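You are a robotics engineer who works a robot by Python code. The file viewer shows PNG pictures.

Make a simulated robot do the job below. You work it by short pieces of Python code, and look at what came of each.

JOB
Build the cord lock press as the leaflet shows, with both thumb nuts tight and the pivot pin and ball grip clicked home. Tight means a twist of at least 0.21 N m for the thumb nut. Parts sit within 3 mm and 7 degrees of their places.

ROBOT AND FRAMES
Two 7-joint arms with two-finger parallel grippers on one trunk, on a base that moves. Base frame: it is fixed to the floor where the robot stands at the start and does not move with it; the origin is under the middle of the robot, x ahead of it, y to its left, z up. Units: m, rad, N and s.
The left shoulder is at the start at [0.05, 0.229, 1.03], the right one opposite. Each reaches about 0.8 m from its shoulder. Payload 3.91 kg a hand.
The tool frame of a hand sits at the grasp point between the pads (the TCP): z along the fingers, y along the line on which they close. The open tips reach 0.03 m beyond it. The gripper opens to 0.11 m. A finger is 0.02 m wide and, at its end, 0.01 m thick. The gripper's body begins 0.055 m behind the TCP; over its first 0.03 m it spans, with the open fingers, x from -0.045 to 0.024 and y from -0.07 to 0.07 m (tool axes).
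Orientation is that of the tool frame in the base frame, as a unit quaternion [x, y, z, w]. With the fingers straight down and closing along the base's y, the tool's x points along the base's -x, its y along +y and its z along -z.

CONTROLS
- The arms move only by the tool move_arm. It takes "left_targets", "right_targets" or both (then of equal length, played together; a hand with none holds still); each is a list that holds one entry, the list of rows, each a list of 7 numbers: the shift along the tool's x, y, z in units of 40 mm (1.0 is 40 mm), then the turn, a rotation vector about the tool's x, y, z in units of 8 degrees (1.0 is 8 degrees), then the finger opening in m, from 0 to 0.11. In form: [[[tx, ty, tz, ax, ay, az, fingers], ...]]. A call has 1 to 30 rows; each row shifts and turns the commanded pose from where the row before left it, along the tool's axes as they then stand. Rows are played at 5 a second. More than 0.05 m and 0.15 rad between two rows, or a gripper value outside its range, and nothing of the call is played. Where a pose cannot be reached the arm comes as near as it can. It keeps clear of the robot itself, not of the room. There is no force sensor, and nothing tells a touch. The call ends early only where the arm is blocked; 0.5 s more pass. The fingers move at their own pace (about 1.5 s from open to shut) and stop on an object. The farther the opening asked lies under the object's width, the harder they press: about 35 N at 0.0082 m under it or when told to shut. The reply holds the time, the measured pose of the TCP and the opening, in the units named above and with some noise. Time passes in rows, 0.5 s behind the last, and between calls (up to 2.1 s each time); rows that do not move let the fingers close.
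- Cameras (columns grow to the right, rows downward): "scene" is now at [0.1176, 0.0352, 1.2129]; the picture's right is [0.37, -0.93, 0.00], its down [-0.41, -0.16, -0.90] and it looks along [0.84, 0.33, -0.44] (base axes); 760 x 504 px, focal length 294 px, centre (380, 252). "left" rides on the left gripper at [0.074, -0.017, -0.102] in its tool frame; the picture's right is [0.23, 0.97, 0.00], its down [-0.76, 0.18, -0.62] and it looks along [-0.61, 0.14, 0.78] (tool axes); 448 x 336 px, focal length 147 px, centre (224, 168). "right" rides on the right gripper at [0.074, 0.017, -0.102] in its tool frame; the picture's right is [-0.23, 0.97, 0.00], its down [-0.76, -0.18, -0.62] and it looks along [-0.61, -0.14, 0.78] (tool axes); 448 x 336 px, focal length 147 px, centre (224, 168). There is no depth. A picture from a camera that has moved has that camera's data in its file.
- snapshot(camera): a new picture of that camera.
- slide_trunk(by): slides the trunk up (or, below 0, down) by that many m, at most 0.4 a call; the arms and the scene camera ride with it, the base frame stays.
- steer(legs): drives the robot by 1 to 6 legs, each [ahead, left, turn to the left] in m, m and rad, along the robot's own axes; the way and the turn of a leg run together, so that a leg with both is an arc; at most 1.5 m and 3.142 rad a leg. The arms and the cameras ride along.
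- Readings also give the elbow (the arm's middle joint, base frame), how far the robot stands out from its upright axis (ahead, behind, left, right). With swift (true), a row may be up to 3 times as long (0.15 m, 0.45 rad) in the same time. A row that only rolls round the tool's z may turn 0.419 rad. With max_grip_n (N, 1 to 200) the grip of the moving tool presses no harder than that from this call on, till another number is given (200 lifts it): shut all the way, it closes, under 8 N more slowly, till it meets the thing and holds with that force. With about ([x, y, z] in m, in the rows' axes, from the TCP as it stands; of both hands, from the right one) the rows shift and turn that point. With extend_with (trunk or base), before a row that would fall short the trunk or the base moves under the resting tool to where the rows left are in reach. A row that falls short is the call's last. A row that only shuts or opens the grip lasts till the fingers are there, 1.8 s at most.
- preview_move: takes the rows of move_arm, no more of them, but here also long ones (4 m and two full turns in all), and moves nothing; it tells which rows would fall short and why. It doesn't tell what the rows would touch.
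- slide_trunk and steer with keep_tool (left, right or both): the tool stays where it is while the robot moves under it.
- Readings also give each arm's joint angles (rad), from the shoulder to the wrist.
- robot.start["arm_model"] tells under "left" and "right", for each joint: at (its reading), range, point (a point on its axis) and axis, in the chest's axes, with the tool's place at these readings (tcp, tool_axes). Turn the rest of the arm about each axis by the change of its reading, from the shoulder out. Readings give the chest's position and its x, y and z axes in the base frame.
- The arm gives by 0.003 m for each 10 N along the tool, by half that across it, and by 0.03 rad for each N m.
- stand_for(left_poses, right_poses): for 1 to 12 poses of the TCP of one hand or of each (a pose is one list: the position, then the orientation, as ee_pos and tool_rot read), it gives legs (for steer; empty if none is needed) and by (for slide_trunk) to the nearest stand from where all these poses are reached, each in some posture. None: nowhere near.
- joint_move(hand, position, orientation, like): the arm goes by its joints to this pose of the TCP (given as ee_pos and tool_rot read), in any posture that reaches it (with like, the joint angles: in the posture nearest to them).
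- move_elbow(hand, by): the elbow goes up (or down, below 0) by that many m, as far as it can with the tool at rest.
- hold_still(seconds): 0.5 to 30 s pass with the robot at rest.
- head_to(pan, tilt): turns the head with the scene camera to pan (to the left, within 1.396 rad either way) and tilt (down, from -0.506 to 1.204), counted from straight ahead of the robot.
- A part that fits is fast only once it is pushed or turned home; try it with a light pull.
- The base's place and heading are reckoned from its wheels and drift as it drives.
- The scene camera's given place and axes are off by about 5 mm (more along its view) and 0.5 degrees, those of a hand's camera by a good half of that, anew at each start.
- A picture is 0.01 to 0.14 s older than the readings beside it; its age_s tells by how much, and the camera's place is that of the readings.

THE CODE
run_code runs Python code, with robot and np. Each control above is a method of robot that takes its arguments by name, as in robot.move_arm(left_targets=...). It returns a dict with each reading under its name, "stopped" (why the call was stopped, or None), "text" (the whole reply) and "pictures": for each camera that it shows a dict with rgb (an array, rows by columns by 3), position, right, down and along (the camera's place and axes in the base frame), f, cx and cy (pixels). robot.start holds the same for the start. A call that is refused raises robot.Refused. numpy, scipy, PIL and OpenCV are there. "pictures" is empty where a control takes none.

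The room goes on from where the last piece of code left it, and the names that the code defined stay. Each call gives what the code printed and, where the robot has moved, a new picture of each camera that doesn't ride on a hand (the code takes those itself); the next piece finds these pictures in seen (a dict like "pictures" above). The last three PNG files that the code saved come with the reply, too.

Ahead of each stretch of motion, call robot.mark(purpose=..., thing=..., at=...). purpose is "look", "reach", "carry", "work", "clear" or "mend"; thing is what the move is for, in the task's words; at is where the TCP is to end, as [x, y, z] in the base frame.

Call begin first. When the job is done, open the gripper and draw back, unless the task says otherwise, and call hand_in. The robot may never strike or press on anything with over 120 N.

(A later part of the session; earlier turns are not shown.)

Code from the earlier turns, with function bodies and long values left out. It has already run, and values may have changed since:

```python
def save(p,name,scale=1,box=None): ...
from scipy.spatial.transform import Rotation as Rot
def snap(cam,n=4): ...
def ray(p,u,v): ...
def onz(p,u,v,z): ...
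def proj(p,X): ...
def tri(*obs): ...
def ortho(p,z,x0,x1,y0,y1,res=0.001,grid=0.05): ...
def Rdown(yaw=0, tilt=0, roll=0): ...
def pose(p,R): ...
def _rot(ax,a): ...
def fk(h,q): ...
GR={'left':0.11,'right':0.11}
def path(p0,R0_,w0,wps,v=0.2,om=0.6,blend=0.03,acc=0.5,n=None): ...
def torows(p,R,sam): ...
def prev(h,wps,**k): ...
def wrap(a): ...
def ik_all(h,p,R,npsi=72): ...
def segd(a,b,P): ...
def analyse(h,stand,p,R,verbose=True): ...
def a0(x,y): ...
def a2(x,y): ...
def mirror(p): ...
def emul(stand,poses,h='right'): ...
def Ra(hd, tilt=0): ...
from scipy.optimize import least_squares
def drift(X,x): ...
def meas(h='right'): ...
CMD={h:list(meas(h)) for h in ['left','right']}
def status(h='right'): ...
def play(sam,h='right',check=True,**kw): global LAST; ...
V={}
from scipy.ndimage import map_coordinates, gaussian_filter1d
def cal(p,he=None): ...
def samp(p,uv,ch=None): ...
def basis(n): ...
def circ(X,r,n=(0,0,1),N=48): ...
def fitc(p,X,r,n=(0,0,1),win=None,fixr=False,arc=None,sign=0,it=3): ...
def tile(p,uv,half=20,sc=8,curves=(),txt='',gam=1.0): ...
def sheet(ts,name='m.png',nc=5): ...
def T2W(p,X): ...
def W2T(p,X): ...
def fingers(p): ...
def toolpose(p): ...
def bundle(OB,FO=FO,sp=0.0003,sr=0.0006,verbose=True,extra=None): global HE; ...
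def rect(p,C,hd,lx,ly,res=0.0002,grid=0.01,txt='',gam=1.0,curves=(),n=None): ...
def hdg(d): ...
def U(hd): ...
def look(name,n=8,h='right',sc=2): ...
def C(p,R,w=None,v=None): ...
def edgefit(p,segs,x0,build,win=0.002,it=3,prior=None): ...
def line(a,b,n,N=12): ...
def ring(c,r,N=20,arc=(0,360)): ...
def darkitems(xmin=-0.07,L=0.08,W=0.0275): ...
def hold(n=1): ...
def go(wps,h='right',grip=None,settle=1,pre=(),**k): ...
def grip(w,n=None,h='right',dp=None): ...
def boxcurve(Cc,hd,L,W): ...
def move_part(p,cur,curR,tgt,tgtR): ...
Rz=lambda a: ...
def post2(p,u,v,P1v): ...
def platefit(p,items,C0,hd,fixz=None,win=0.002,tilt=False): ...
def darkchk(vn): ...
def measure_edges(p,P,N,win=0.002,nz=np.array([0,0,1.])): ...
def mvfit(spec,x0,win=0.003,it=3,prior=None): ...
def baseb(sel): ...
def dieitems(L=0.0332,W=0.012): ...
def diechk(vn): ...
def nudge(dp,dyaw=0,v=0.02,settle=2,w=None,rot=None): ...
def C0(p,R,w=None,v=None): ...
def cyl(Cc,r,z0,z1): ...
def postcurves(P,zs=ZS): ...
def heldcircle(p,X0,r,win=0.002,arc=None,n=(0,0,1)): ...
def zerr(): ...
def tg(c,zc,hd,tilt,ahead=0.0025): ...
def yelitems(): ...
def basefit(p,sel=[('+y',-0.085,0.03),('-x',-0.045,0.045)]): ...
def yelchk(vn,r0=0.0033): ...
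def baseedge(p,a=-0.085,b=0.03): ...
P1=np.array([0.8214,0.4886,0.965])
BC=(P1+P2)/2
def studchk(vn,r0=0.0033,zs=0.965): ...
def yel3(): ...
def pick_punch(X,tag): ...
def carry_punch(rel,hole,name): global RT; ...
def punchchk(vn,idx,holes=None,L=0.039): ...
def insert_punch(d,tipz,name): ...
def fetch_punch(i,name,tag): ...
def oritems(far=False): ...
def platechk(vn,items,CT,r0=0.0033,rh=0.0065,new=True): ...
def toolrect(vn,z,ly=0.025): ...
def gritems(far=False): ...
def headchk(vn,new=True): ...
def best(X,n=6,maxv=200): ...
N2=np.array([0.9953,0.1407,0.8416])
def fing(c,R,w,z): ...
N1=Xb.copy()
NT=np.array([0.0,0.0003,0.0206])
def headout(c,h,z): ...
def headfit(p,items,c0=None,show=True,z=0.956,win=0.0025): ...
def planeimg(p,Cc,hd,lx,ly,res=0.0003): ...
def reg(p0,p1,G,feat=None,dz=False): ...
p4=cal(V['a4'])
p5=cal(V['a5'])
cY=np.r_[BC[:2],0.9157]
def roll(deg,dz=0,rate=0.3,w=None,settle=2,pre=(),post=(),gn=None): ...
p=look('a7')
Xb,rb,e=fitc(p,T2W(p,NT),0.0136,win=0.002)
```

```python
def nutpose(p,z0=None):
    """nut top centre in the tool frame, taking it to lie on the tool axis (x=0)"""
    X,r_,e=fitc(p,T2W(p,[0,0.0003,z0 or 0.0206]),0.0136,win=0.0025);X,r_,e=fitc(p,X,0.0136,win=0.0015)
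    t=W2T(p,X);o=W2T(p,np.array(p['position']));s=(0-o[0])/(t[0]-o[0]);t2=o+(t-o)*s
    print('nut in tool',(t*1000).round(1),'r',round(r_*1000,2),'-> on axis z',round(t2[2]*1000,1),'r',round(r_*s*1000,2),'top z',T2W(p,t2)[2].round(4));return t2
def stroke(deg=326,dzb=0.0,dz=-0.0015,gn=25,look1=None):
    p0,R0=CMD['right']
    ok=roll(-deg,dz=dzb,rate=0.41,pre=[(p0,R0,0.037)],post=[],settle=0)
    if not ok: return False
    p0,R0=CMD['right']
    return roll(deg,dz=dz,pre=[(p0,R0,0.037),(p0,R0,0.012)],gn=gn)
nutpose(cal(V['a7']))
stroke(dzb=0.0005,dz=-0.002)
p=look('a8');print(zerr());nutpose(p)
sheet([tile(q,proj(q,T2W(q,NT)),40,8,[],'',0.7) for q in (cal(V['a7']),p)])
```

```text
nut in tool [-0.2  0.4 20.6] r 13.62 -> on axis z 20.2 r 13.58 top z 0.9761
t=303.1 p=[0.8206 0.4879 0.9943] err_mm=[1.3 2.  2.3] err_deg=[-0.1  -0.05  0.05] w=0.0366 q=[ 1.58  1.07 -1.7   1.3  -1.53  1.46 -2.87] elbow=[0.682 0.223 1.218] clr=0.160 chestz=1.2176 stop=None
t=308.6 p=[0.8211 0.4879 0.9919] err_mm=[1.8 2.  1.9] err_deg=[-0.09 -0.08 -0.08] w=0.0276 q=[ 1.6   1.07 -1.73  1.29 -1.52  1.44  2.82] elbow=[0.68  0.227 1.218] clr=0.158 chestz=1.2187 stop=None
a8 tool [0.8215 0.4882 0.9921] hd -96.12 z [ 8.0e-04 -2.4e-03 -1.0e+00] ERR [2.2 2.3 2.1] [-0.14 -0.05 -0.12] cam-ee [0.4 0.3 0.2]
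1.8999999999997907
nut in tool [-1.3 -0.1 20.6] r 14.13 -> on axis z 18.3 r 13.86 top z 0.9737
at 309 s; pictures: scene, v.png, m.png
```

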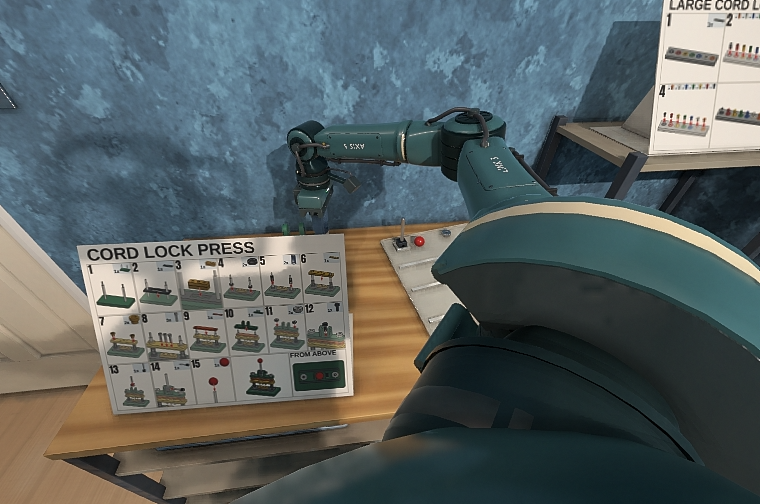

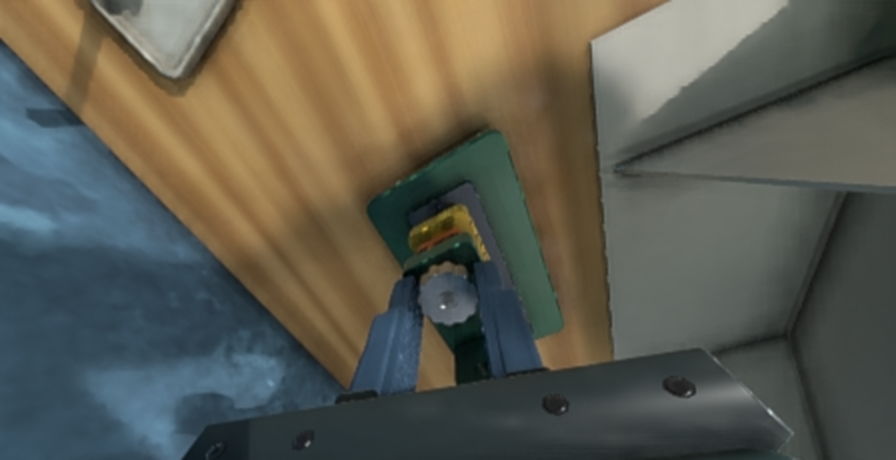

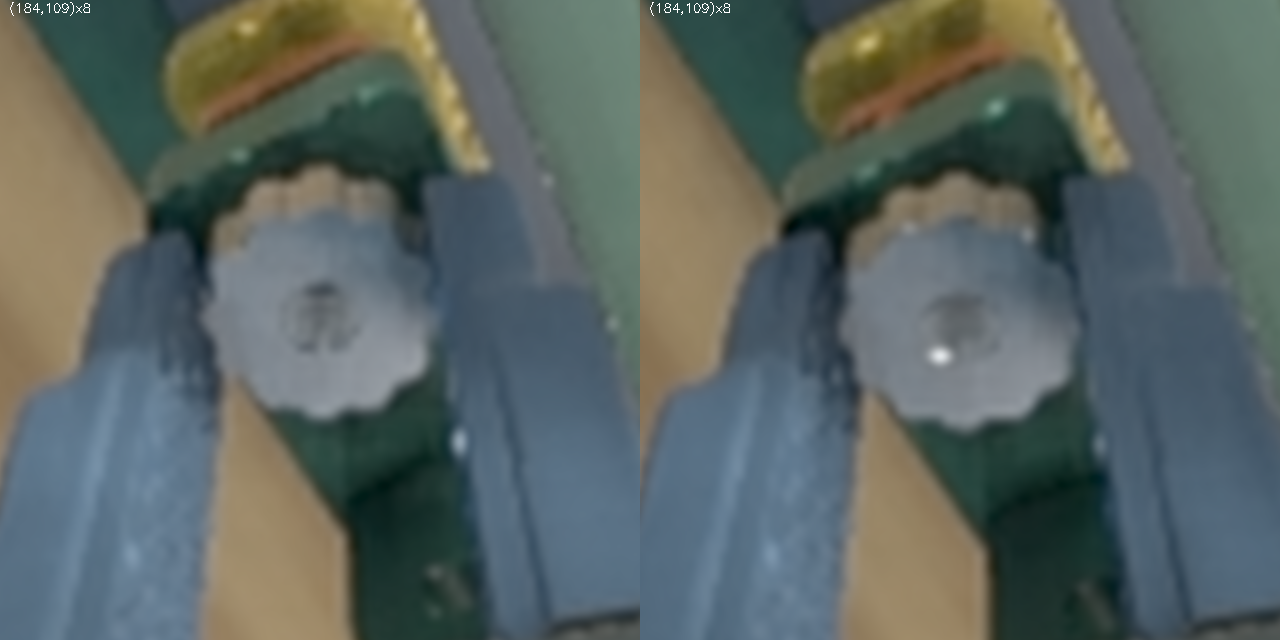

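```python
def lobes(p,t):
    X=T2W(p,t);a=p['tR'].apply([1,0,0]);b=-p['tR'].apply([0,1,0]);th=np.radians(np.arange(105,256,1.5));rs=np.linspace(0.0115,0.0155,41)
    D=np.cos(th)[:,None]*a+np.sin(th)[:,None]*b;I=samp(p,proj(p,X+D[:,None]*rs[None,:,None]));g=np.linalg.norm(gaussian_filter1d(I,2.5,axis=1,order=1,mode='nearest'),axis=2)**3
    re=(g*rs).sum(1)/g.sum(1);A=np.c_[np.ones_like(th),np.cos(th),np.sin(th),np.cos(12*th),np.sin(12*th)];k=np.linalg.lstsq(A,re,rcond=None)[0]
    ph=np.degrees(np.arctan2(k[4],k[3]))/12;print('lobe phase in tool %.1f amp %.2f world %.1f'%(ph,np.hypot(k[3],k[4])*1000,(ph+hdg(a))%30));return ph
for k in ('a6','a7','a8'):
    q=cal(V[k]);lobes(q,nutpose(q));print(baseedge(q))
stroke(dzb=0.002,dz=-0.002,gn=13)
p=look('a9');print(zerr());lobes(p,nutpose(p));print(baseedge(p))
sheet([tile(q,proj(q,T2W(q,NT)),40,8,[],'',0.7) for q in (cal(V['a8']),p)])
```

```text
nut in tool [ 0.   0.5 20.6] r 13.39 -> on axis z 20.6 r 13.39 top z 0.9771
lobe phase in tool -12.1 amp 0.39 world 7.6
(np.float64(97.9), np.float64(2.65), np.float64(0.13))
nut in tool [-0.2  0.4 20.6] r 13.62 -> on axis z 20.2 r 13.58 top z 0.9761
lobe phase in tool -12.0 amp 0.55 world 12.0
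(np.float64(97.76), np.float64(2.09), np.float64(0.28))
nut in tool [-1.3 -0.1 20.6] r 14.13 -> on axis z 18.3 r 13.86 top z 0.9737
lobe phase in tool -10.7 amp 0.49 world 13.1
(np.float64(97.72), np.float64(1.9), np.float64(0.32))
t=312.9 p=[0.8197 0.4892 0.993 ] err_mm=[0.4 3.3 1. ] err_deg=[-0.3   0.11  0.05] w=0.0366 q=[ 1.58  1.07 -1.71  1.29 -1.53  1.45 -2.87] elbow=[0.677 0.225 1.217] clr=0.157 chestz=1.2187 stop=None
t=318.7 p=[0.8216 0.488  0.9918] err_mm=[2.3 2.1 1.8] err_deg=[-0.08  0.09 -0.16] w=0.0282 q=[ 1.59  1.06 -1.73  1.29 -1.52  1.44  2.82] elbow=[0.679 0.224 1.22 ] clr=0.159 chestz=1.2212 stop=None
a9 tool [0.8224 0.4888 0.9933] hd -96.15 z [ 2.0e-04 -2.3e-03 -1.0e+00] ERR [3.1 2.9 3.3] [-0.13 -0.01 -0.15] cam-ee [0.8 0.8 1.5]
1.7999999999998018
nut in tool [-1.2  0.  20.6] r 13.95 -> on axis z 18.5 r 13.71 top z 0.9749
lobe phase in tool -7.7 amp 0.53 world 16.1
(np.float64(97.76), np.float64(1.13), np.float64(0.29))
at 319 s; pictures: scene, v.png, m.png
```

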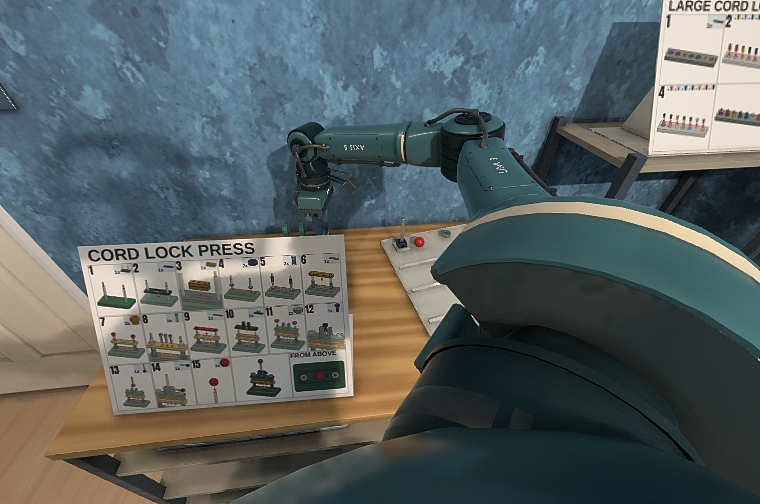

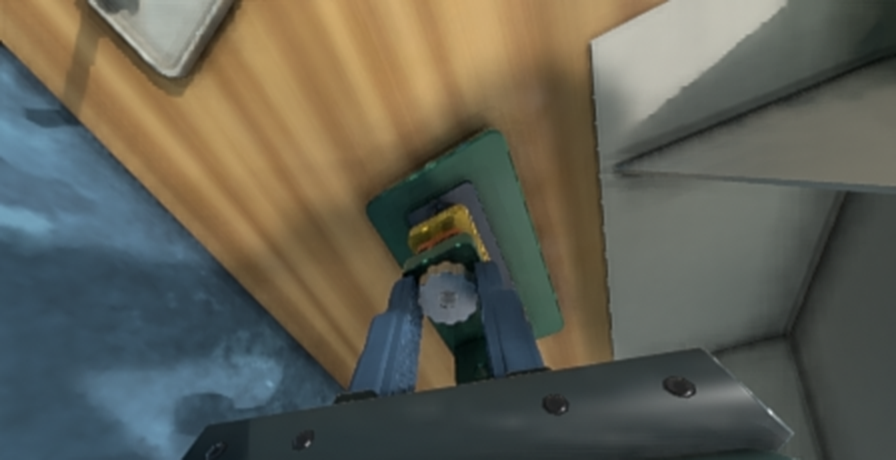

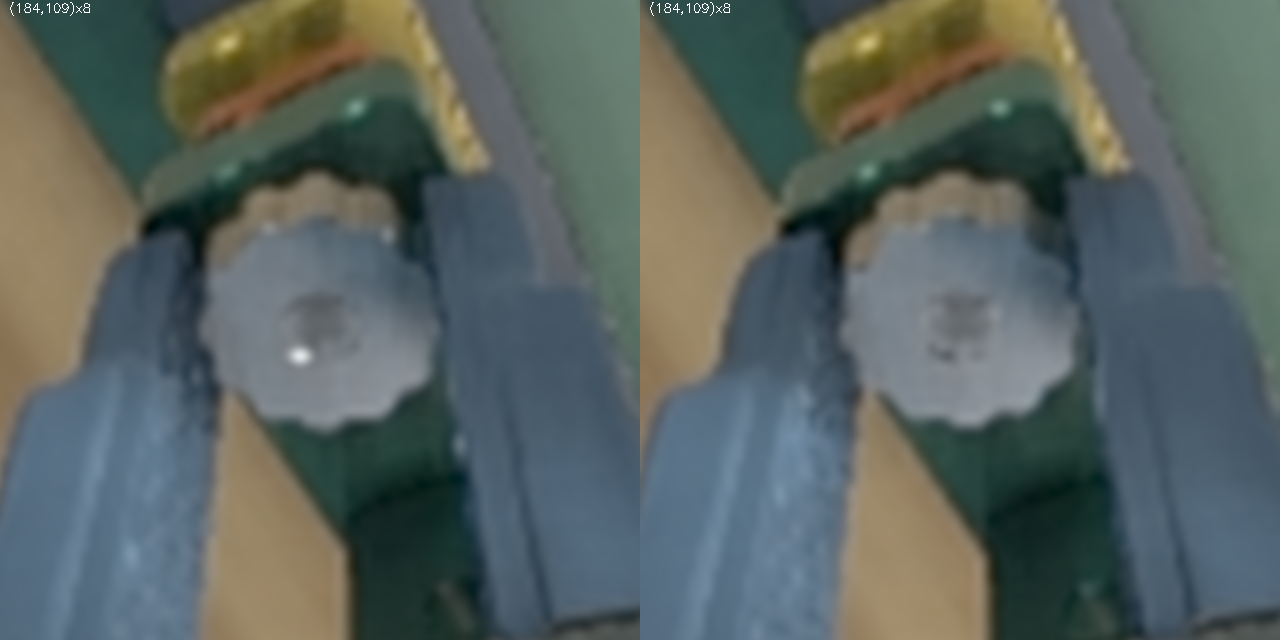

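```python
T=[]
for k in ('a6','a7','a8','a9'):
    q=cal(V[k]);t=nutpose(q);X=T2W(q,t);o=np.array(q['position'])
    T.append(rect(q,np.r_[P1[:2],0.956],-82.1,0.04,0.03,0.0001,txt=k,gam=0.6,grid=0.005,curves=[circ(X,0.0136),circ(X,0.0003)]))
    Xa=o+(X-o)*(0.956-o[2])/(X[2]-o[2]);print(k,'apparent',np.round([(Xa-P1)@U(-82.1)*1000,(Xa-P1)@U(7.9)*1000],2),'cam',np.round([(o-P1)@U(-82.1)*1000,(o-P1)@U(7.9)*1000,(o[2]-0.956)*1000],1))
sheet(T,nc=2)
```

```text
nut in tool [ 0.   0.5 20.6] r 13.39 -> on axis z 20.6 r 13.39 top z 0.9771
a6 apparent [-5.65  9.83] cam [ 34.7 -62.9 140.3]
nut in tool [-0.2  0.4 20.6] r 13.62 -> on axis z 20.2 r 13.58 top z 0.9761
a7 apparent [-9.74  4.55] cam [ 64.6 -32.5 138.8]
nut in tool [-1.3 -0.1 20.6] r 14.13 -> on axis z 18.3 r 13.86 top z 0.9737
a8 apparent [-9.15  4.59] cam [ 63.3 -32.  134.8]
nut in tool [-1.2  0.  20.6] r 13.95 -> on axis z 18.5 r 13.71 top z 0.9749
a9 apparent [-10.22   5.86] cam [ 62.8 -30.9 136.1]
at 319 s; pictures: m.png
```

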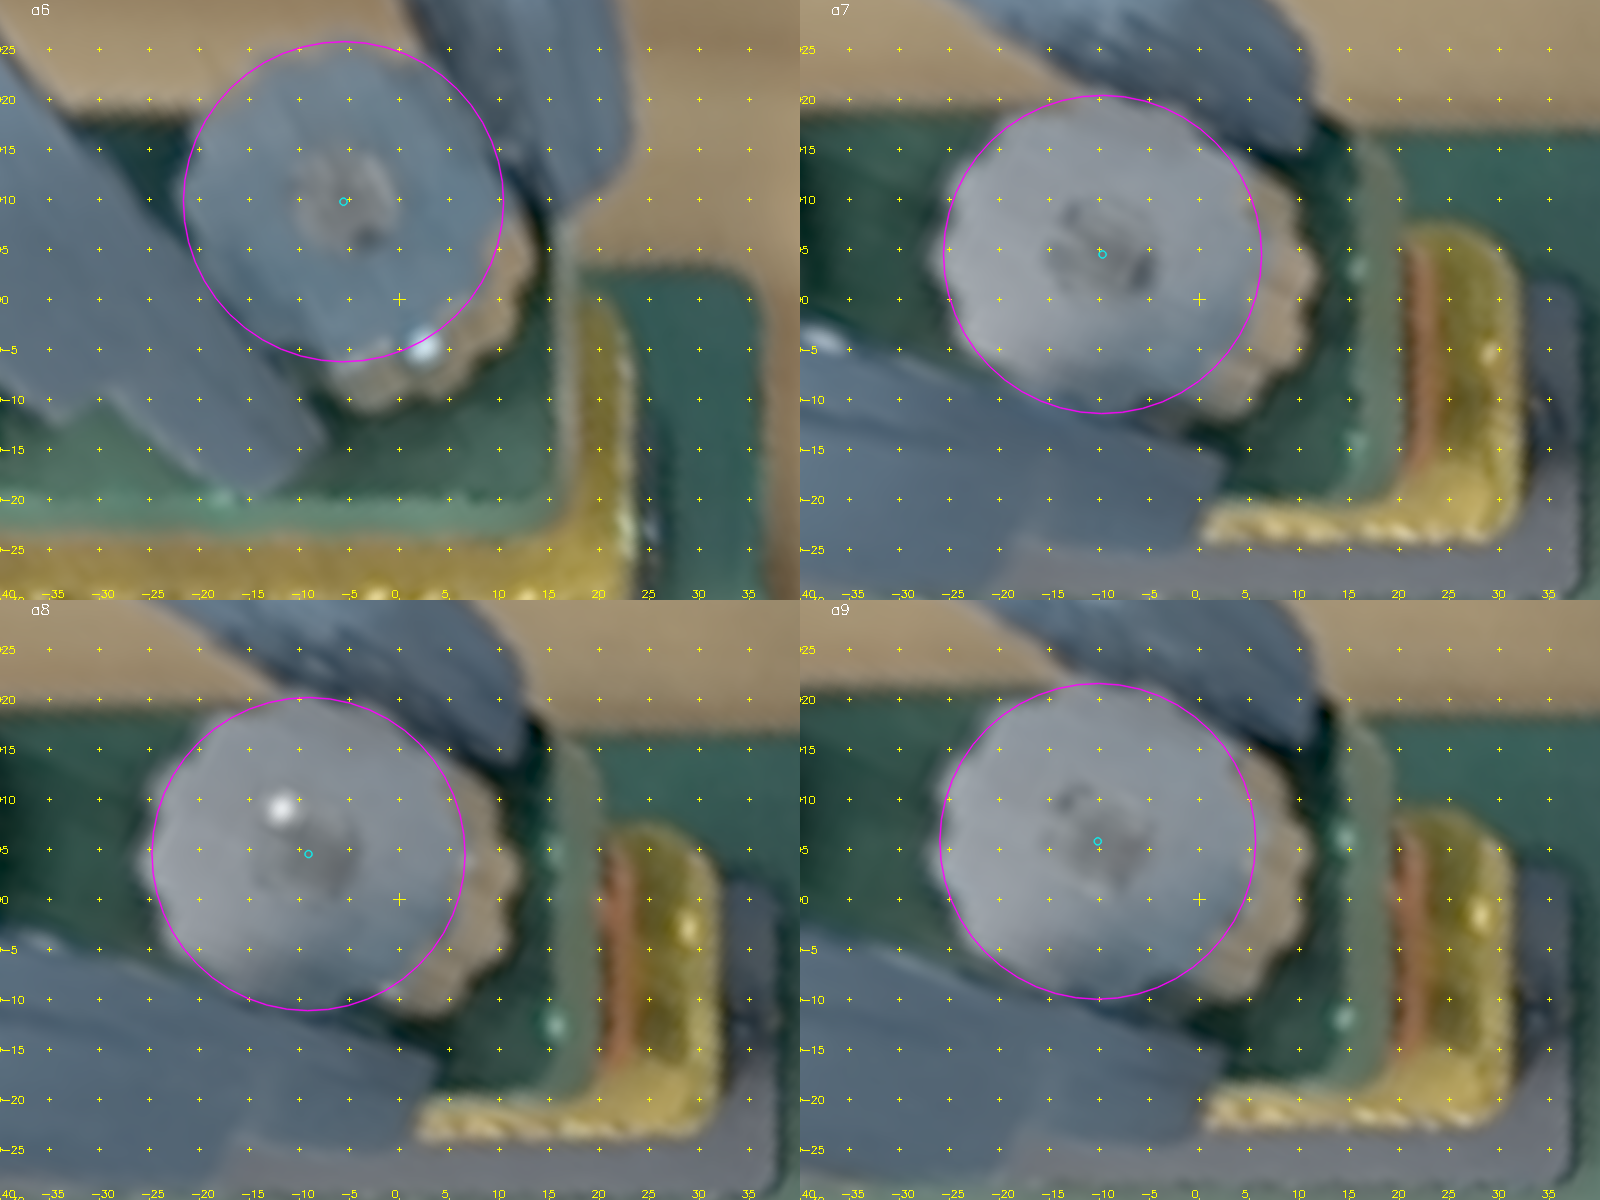

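```python
def subedge(q,P,N,win,feat):
    s=np.linspace(-win,win,61);I=samp(q,proj(q,P[:,None]+N[:,None]*s[None,:,None]));f=feat(I)
    lo=f[:,:6].mean(1,keepdims=True);hi=f[:,-6:].mean(1,keepdims=True);return win-np.clip((f-lo)/(hi-lo),0,1).mean(1)*2*win
def nuth(q,Pp,hd=-82.1,h0=0.018,show=False):
    a=U(hd);b=U(hd+90);O=np.r_[Pp[:2],0.956];o=np.array(q['position'])
    # head end: lower edge of end face (z-12mm) against orange/yellow, top edge by brightness
    vs=np.linspace(-0.012,0.004,12);s=np.linspace(0.0128,0.024,113)
    I=samp(q,proj(q,O+vs[:,None,None]*b+s[None,:,None]*a)).mean(0)
    g=gaussian_filter1d(I[:,1],3,order=1);i=np.argmax(g[:45]);w=np.maximum(g[:50]-0.4*g[i],0);e_top=(w*s[:50]).sum()/w.sum()
    f=(I[:,0]-I[:,1])/I.sum(1);g=gaussian_filter1d(f,3,order=1);w=np.maximum(g-0.4*g[40:].max(),0);w[:40]=0;e_bot=(w*s).sum()/w.sum()
    t=nutpose(q);X=T2W(q,t);Xa=o+(X-o)*(0.956+h0-o[2])/(X[2]-o[2])
    az=hdg(Xa-o);out=[]
    for it in range(2):
        th=np.radians(az+np.arange(-60,61,2.));D=np.c_[np.cos(th),np.sin(th),0*th]
        e=subedge(q,Xa+0.0136*D,D,0.0022,lambda I:I.sum(2))
        A=np.c_[np.cos(th),np.sin(th),np.cos(12*th),np.sin(12*th)];k=np.linalg.lstsq(A,e,rcond=None)[0];Xa=Xa+[k[0],k[1],0]
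    ph=np.degrees(np.arctan2(k[3],k[2]))/12%30
    Xp=o+(Xa-o)*(0.956-o[2])/(Xa[2]-o[2]);u=(Xp-O)@a;cu=(o-O)@a;H=o[2]-0.956
    r=[]
    for st in (e_top-0.0148,(cu+(e_bot-cu)*(H+0.012)/H)-0.0155):
        r.append(round((st-u)/(cu-u)*H*1000,2))
    print('e_top %.2f e_bot %.2f nut u %.2f phase %.1f heights'%(e_top*1e3,e_bot*1e3,u*1e3,ph),r)
    return r
for k in ('a7','a8','a9'): nuth(cal(V[k]),P1)
```

```text
nut in tool [-0.2  0.4 20.6] r 13.62 -> on axis z 20.2 r 13.58 top z 0.9761
e_top 15.52 e_bot 20.51 nut u -10.21 phase 10.6 heights [np.float64(20.27), np.float64(21.15)]
nut in tool [-1.3 -0.1 20.6] r 14.13 -> on axis z 18.3 r 13.86 top z 0.9737
e_top 15.04 e_bot 20.12 nut u -9.64 phase 11.5 heights [np.float64(18.27), np.float64(19.28)]
nut in tool [-1.2  0.  20.6] r 13.95 -> on axis z 18.5 r 13.71 top z 0.9749
e_top 14.11 e_bot 19.24 nut u -10.60 phase 14.7 heights [np.float64(18.37), np.float64(19.46)]
at 319 s; pictures: none, as the robot has not moved
```

```python
import os
print(os.listdir('.'))
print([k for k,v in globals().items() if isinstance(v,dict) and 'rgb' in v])
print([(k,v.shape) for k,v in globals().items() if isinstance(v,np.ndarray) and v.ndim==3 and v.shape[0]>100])
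T=[]
for k in ('r2','e2','u2','a4','a5','a6','d1','d2'):
    q=cal(V[k]);uv=proj(q,N2)
    if 5<uv[0]<443 and 5<uv[1]<230: T.append(tile(q,uv,20,12,[circ(N2,0.014),circ(np.r_[N2[:2],0.8265],0.008)],k,0.8))
sheet(T,nc=4)
```

```text
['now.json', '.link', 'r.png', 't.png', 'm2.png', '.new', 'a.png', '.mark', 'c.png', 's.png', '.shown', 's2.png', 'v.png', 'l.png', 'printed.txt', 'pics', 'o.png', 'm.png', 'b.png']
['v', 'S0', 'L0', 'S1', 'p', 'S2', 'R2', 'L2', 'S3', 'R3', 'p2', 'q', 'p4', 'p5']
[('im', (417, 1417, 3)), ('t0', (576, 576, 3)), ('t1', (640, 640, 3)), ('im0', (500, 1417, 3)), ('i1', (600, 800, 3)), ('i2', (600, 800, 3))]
at 319 s; pictures: m.png
```

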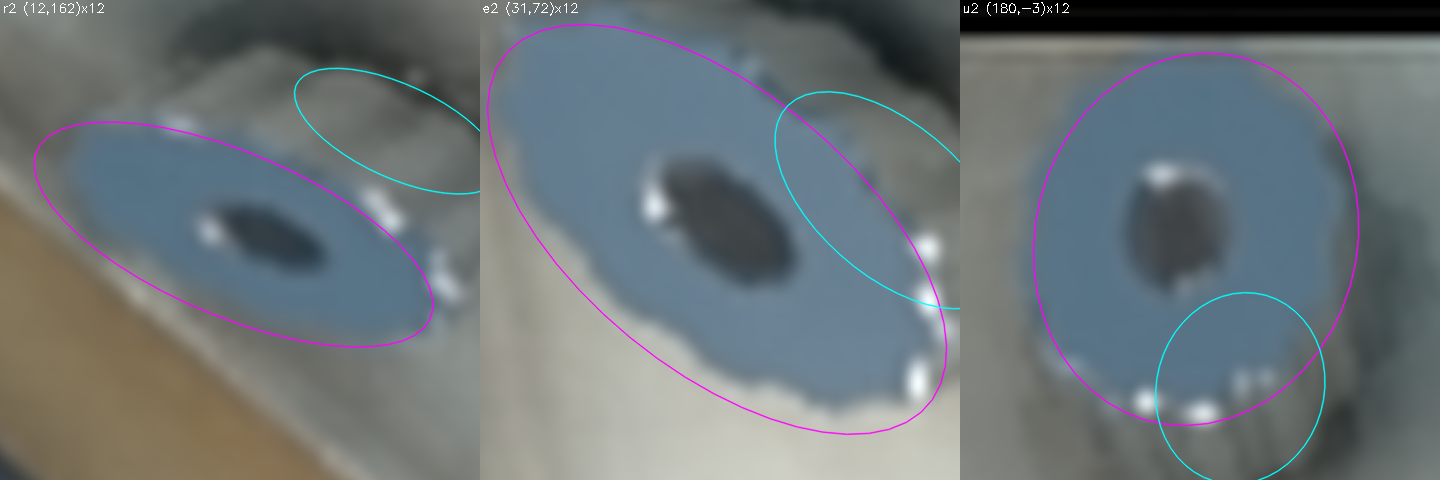

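```python
for nm in ('S0','S1','S2','S3','L0','L2','R2','R3'):
    q=globals()[nm];print(nm,q['rgb'].shape,np.round(q['position'],3),np.round(q['along'],2),proj(q,np.array([0.645,0.62,0.96])).round(),proj(q,N2).round(),proj(q,N1).round())
q=cal(V['r2']);T=[tile(q,proj(q,N2)+[8,-6],30,10,[circ(N2,0.014),circ(np.r_[N2[:2],0.8265],0.008),circ(np.r_[N2[:2],0.8316],0.014)],'r2',0.7),tile(q,proj(q,N2)+[8,-6],30,10,[],'r2',0.7)]
q=cal(V['r1']);T.append(tile(q,proj(q,N2)+[4,-3],20,15,[],'r1',0.7))
sheet(T,nc=3)
```

```text
S0 (504, 760, 3) [0.118 0.035 1.213] [ 0.84  0.33 -0.44] [243. 220.] [452. 240.] [495. 290.]
S1 (504, 760, 3) [0.086 0.023 1.156] [ 0.38  0.15 -0.91] [ 168. -111.] [483. -56.] [525.  20.]
S2 (504, 760, 3) [0.274 0.6   1.213] [ 0.9   0.04 -0.43] [378. 296.] [563. 264.] [706. 328.]
S3 (504, 760, 3) [0.262 0.37  1.374] [ 0.76 -0.02 -0.65] [242. 291.] [449. 229.] [526. 289.]
L0 (336, 448, 3) [0.331 0.328 1.249] [ 0.61  0.14 -0.78] [292. 204.] [154. 214.] [109. 169.]
L2 (336, 448, 3) [0.48  0.923 1.249] [ 0.61  0.14 -0.78] [ 53. 113.] [-22. 168.] [-175.   78.]
R2 (336, 448, 3) [0.487 0.543 1.274] [ 0.61 -0.14 -0.78] [274. 129.] [167. 207.] [104. 174.]
R3 (336, 448, 3) [0.4   0.585 1.458] [ 0.48  0.4  -0.78] [187. 127.] [ 44. 106.] [-14.   1.]
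at 319 s; pictures: m.png
```

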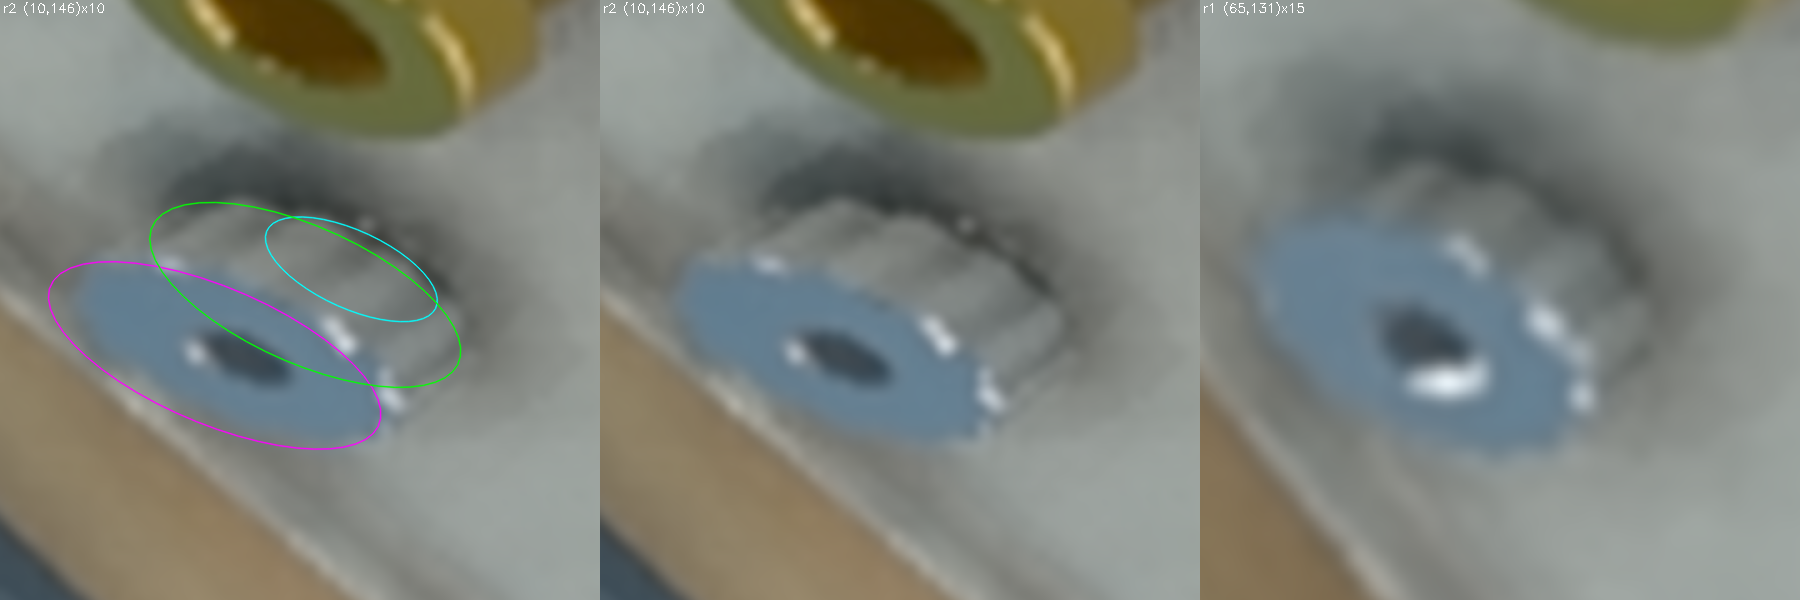

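```python
p0,R0=CMD['right']
roll(-326,dz=0.0015,rate=0.41,pre=[(p0,R0,0.037)],settle=1)
grip(0.012,30)
p=look('a10',sc=0);lobes(p,nutpose(p));print(baseedge(p))
roll(105,dz=-0.0025,rate=0.25)
p2=look('a11',sc=0);lobes(p2,nutpose(p2));print(baseedge(p2),zerr())
sheet([tile(q,proj(q,T2W(q,NT)),40,8,[],'',0.7) for q in (cal(V['a6']),p,p2)],nc=3)
```

```text
t=322.7 p=[0.82   0.4895 0.9935] err_mm=[0.7 3.6 2. ] err_deg=[ 0.26 -0.01  0.05] w=0.0372 q=[ 1.55  1.07 -1.66  1.3  -1.55  1.46 -2.87] elbow=[0.68  0.226 1.215] clr=0.158 chestz=1.2193 stop=None
t=323.8 p=[0.8213 0.4883 0.993 ] err_mm=[2.  2.4 1.5] err_deg=[-0.15  0.06  0.16] w=0.0279 q=[ 1.55  1.07 -1.66  1.29 -1.55  1.47 -2.87] elbow=[0.679 0.227 1.214] clr=0.158 chestz=1.2193 stop=None
a10 tool [0.8206 0.4884 0.994 ] hd -130.03 z [ 6.0e-04 -3.1e-03 -1.0e+00] ERR [1.3 2.5 2.5] [-0.18 -0.03 -0.03] cam-ee [-0.7  0.1  1. ]
nut in tool [-0.2  0.3 20.6] r 13.77 -> on axis z 20.2 r 13.73 top z 0.9738
lobe phase in tool -5.3 amp 0.42 world 14.7
(np.float64(97.8), np.float64(3.07), np.float64(0.13))
t=326.0 p=[0.8214 0.4891 0.9935] err_mm=[2.1 3.2 4.5] err_deg=[-0.16 -0.3   0.23] w=0.0279 q=[ 1.58  1.07 -1.7   1.3  -1.54  1.45 -1.03] elbow=[0.68  0.226 1.218] clr=0.159 chestz=1.2188 stop=None
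a11 tool [0.821  0.4898 0.9931] hd 125.09 z [ 3.7e-03 -3.0e-04 -1.0e+00] ERR [1.7 3.9 4.1] [-0.02 -0.21  0.09] cam-ee [-0.4  0.7 -0.4]
nut in tool [-0.1  0.  20.6] r 13.92 -> on axis z 20.5 r 13.91 top z 0.9726
lobe phase in tool -4.7 amp 0.51 world 0.4
(np.float64(98.39), np.float64(1.36), np.float64(0.25)) 4.4999999999998375
at 326 s; pictures: scene, m.png
```

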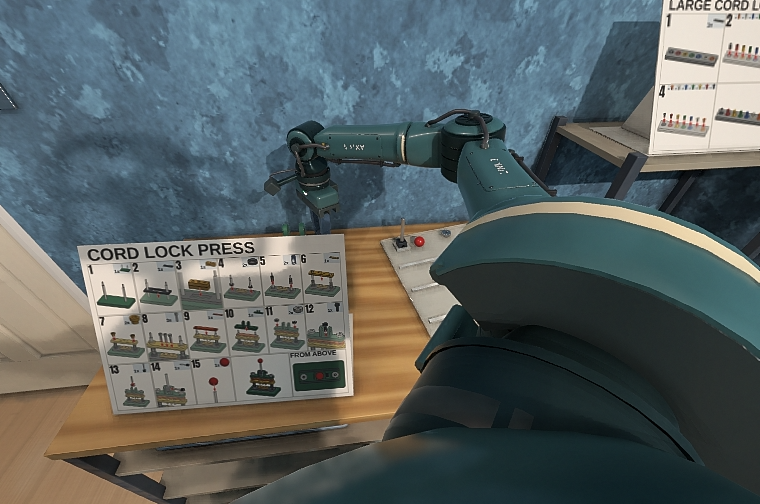

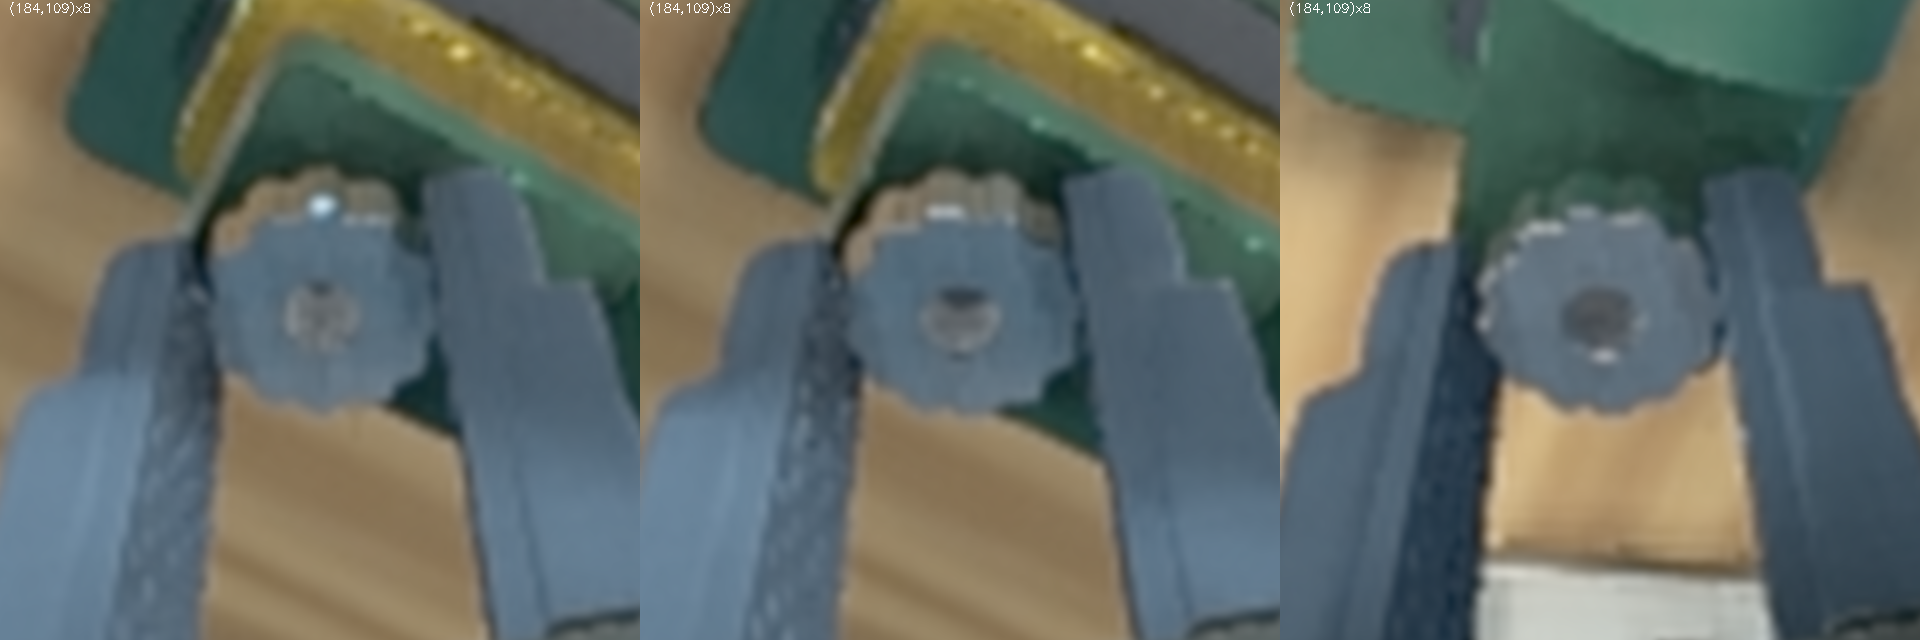

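```python
roll(221,dz=-0.0007,rate=0.3)
p=look('a12',sc=0);lobes(p,nutpose(p));print(baseedge(p),zerr());nuth(p,P1)
sheet([tile(q,proj(q,T2W(q,NT)),40,8,[],'',0.7) for q in (cal(V['a7']),cal(V['a9']),p)],nc=3)
```

```text
t=329.5 p=[0.8211 0.4886 0.9912] err_mm=[1.8 2.7 2.9] err_deg=[ 0.08 -0.09 -0.24] w=0.0278 q=[ 1.61  1.06 -1.75  1.29 -1.51  1.43  2.82] elbow=[0.68  0.226 1.224] clr=0.160 chestz=1.2202 stop=None
a12 tool [0.8205 0.488  0.9925] hd -96.17 z [ 2.7e-03 -8.0e-04 -1.0e+00] ERR [1.2 2.1 4.2] [-0.04 -0.16 -0.17] cam-ee [-0.6 -0.6  1.3]
nut in tool [-0.3  0.2 20.6] r 13.97 -> on axis z 20.1 r 13.91 top z 0.9724
lobe phase in tool -6.0 amp 0.51 world 17.8
(np.float64(97.77), np.float64(2.5), np.float64(0.27)) 2.8999999999997916
nut in tool [-0.3  0.2 20.6] r 13.97 -> on axis z 20.1 r 13.91 top z 0.9724
e_top 14.86 e_bot 19.92 nut u -8.66 phase 15.7 heights [np.float64(16.33), np.float64(17.25)]
at 330 s; pictures: scene, m.png
```

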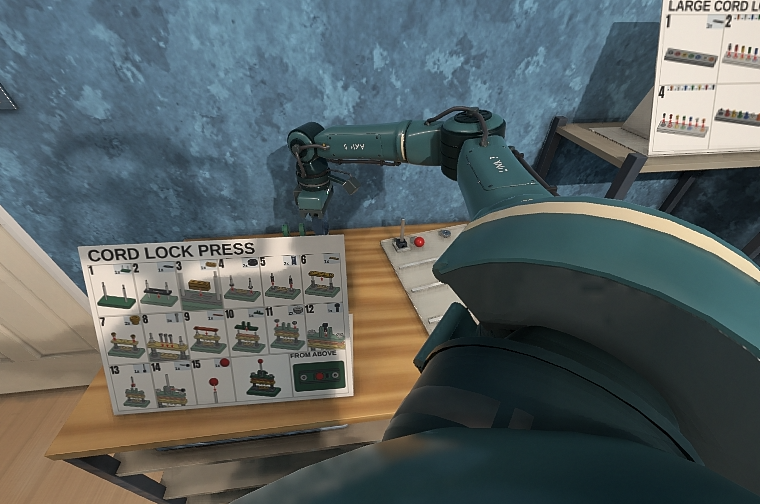

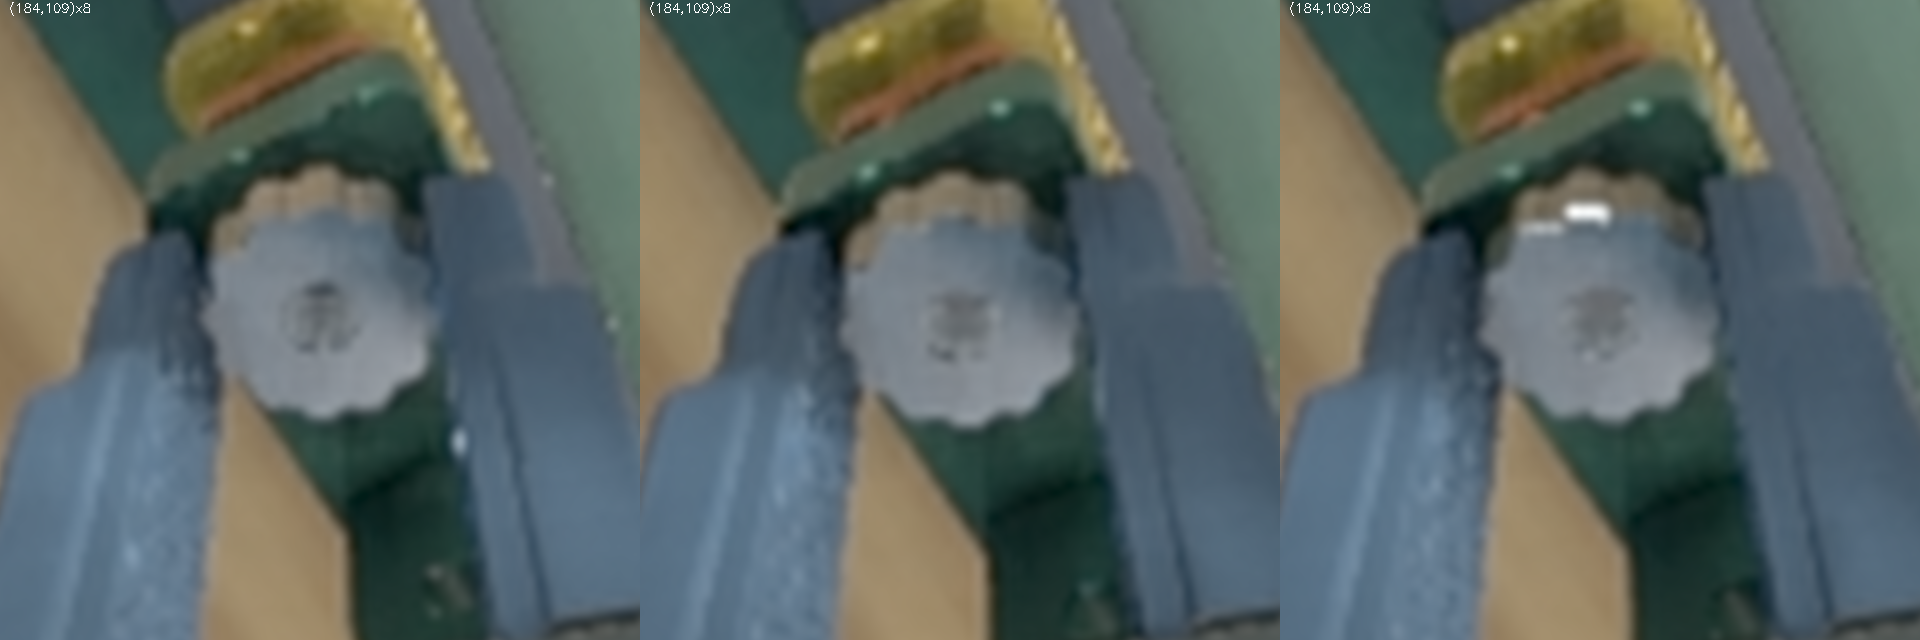

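```python
def chk(vn,P=P1):
    p=look(vn,sc=0);lobes(p,nutpose(p));print('base',baseedge(p),'zerr',round(zerr(),1));nuth(p,P);return p
stroke(dzb=0.0018,dz=-0.003,gn=17)
p=chk('a13')
sheet([tile(q,proj(q,T2W(q,NT)),40,8,[],'',0.7) for q in (cal(V['a12']),p)],nc=3)
```

```text
t=333.7 p=[0.8206 0.4887 0.9916] err_mm=[1.3 2.8 1.5] err_deg=[-0.1  -0.05  0.16] w=0.0369 q=[ 1.57  1.07 -1.7   1.29 -1.54  1.45 -2.87] elbow=[0.681 0.227 1.218] clr=0.158 chestz=1.2183 stop=None
t=339.4 p=[0.8201 0.4887 0.9903] err_mm=[0.8 2.8 3.2] err_deg=[ 0.07 -0.25  0.16] w=0.0279 q=[ 1.61  1.06 -1.76  1.29 -1.51  1.42  2.82] elbow=[0.68  0.227 1.221] clr=0.158 chestz=1.2207 stop=None
a13 tool [0.8219 0.4897 0.9915] hd -95.97 z [ 0.0036  0.0018 -1.    ] ERR [2.6 3.8 4.4] [ 0.1  -0.21  0.03] cam-ee [1.8 1.  1.2]
nut in tool [-0.2 -0.  20.6] r 13.98 -> on axis z 20.2 r 13.94 top z 0.9713
lobe phase in tool -1.4 amp 0.50 world 22.7
base (np.float64(97.82), np.float64(1.6), np.float64(0.26)) zerr 3.2
nut in tool [-0.2 -0.  20.6] r 13.98 -> on axis z 20.2 r 13.94 top z 0.9713
e_top 13.74 e_bot 19.04 nut u -9.56 phase 20.4 heights [np.float64(15.83), np.float64(17.18)]
at 339 s; pictures: scene, m.png
```

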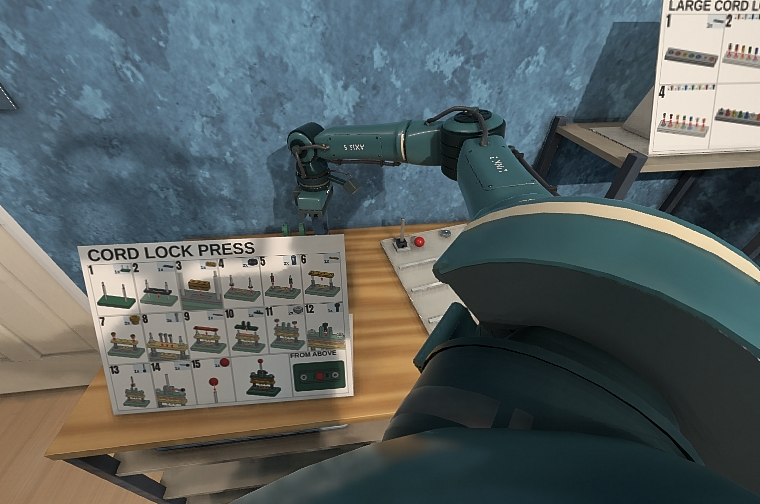

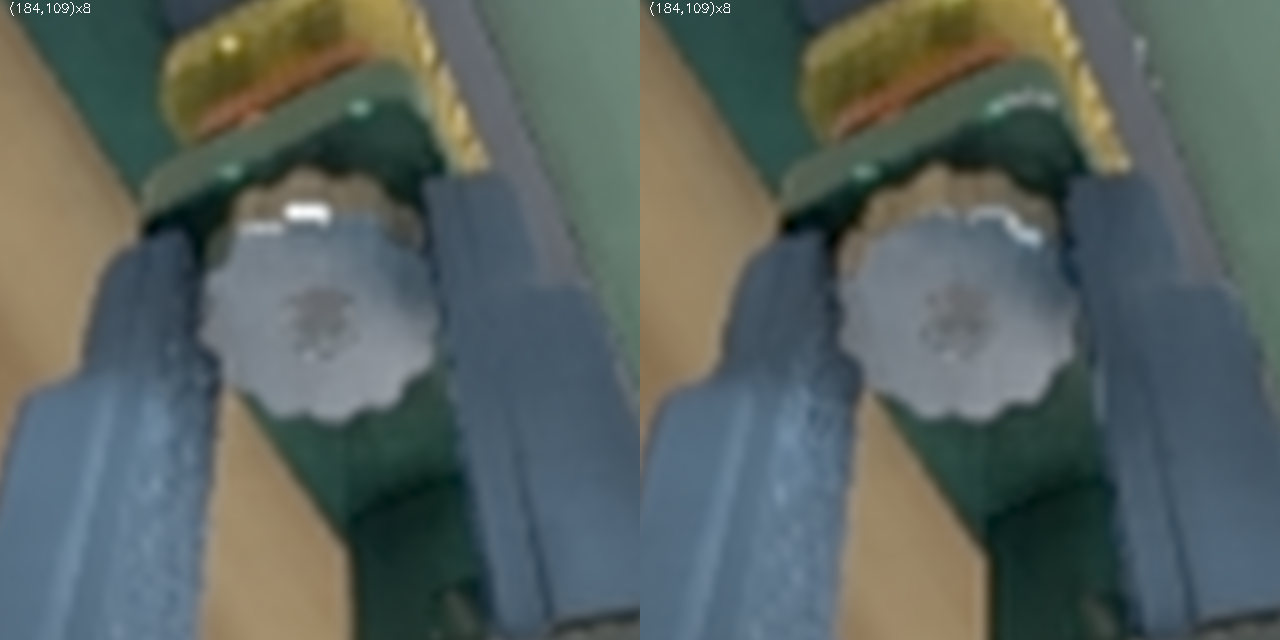

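```python
stroke(dzb=0.003,dz=-0.003,gn=17)
p=chk('a14')
sheet([tile(q,proj(q,T2W(q,NT)),40,8,[],'',0.7) for q in (cal(V['a13']),p)],nc=3)
```

```text
t=343.5 p=[0.8227 0.4867 0.9894] err_mm=[ 3.4  0.8 -0.7] err_deg=[-0.1  -0.05  0.16] w=0.0374 q=[ 1.58  1.07 -1.71  1.29 -1.53  1.44 -2.88] elbow=[0.681 0.227 1.22 ] clr=0.159 chestz=1.2169 stop=None
t=349.3 p=[0.8216 0.4888 0.9898] err_mm=[2.3 2.9 2.7] err_deg=[ 0. -0. -0.] w=0.0284 q=[ 1.62  1.06 -1.77  1.29 -1.51  1.43  2.82] elbow=[0.678 0.227 1.221] clr=0.158 chestz=1.2169 stop=None
a14 tool [0.821  0.4893 0.9921] hd -96.09 z [ 1.4e-03 -8.0e-04 -1.0e+00] ERR [1.7 3.4 5. ] [-0.04 -0.08 -0.09] cam-ee [-0.6  0.5  2.3]
nut in tool [-0.7  0.1 20.6] r 14.01 -> on axis z 19.5 r 13.88 top z 0.9726
lobe phase in tool -3.6 amp 0.53 world 20.3
base (np.float64(97.69), np.float64(1.95), np.float64(0.26)) zerr 2.7
nut in tool [-0.7  0.1 20.6] r 14.01 -> on axis z 19.5 r 13.88 top z 0.9726
e_top 13.85 e_bot 18.75 nut u -9.99 phase 18.2 heights [np.float64(16.85), np.float64(17.45)]
at 349 s; pictures: scene, m.png
```

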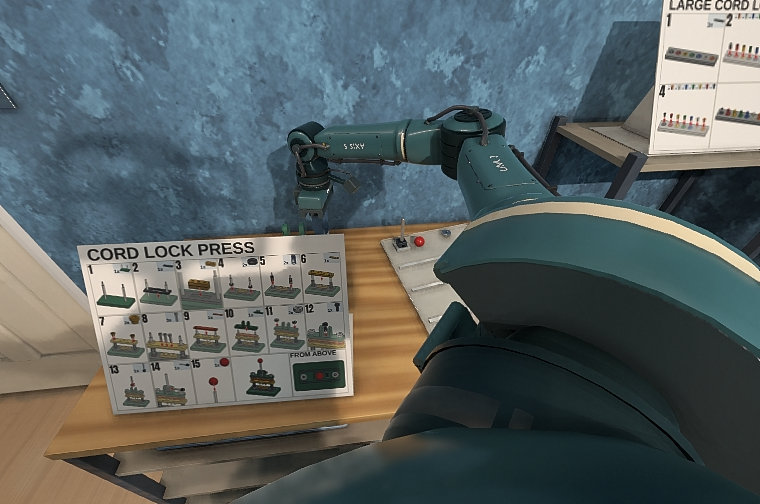

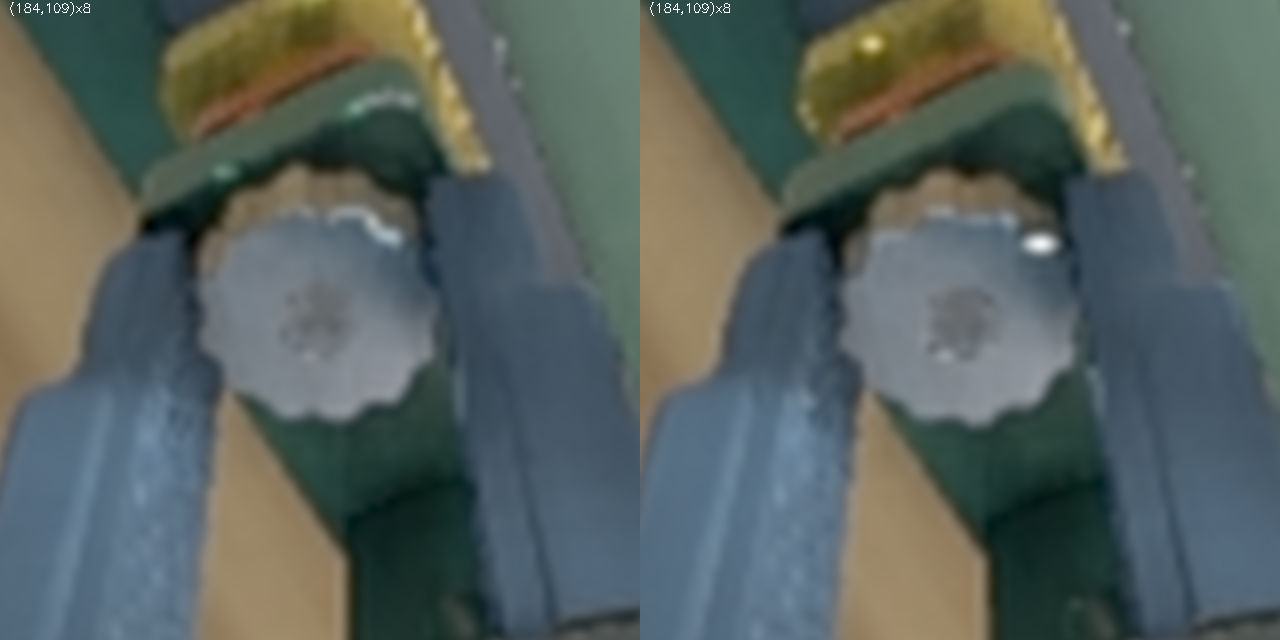

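```python
p0,R0=CMD['right']
roll(8.5,dz=0,pre=[(p0,R0,0.005)],gn=40,settle=1)
p=chk('a15')
sheet([tile(q,proj(q,T2W(q,NT)),40,8,[],'',0.7) for q in (cal(V['a14']),p)],nc=3)
```

```text
t=350.5 p=[0.8215 0.4887 0.9895] err_mm=[2.2 2.8 2.4] err_deg=[ 0.05 -0.25  0.12] w=0.0277 q=[ 1.62  1.07 -1.77  1.3  -1.51  1.42  2.97] elbow=[0.678 0.227 1.221] clr=0.158 chestz=1.2169 stop=None
a15 tool [0.8217 0.4891 0.9916] hd -104.43 z [ 0.0037 -0.0012 -1.    ] ERR [2.4 3.2 4.5] [-0.07 -0.21  0.07] cam-ee [0.2 0.4 2.1]
nut in tool [-0.9  0.1 20.6] r 14.19 -> on axis z 19.1 r 14.0 top z 0.9726
lobe phase in tool 4.7 amp 0.42 world 20.2
base (np.float64(97.75), np.float64(1.35), np.float64(0.23)) zerr 2.4
nut in tool [-0.9  0.1 20.6] r 14.19 -> on axis z 19.1 r 14.0 top z 0.9726
e_top 14.15 e_bot 18.48 nut u -8.82 phase 23.5 heights [np.float64(16.61), np.float64(16.94)]
at 351 s; pictures: scene, m.png
```

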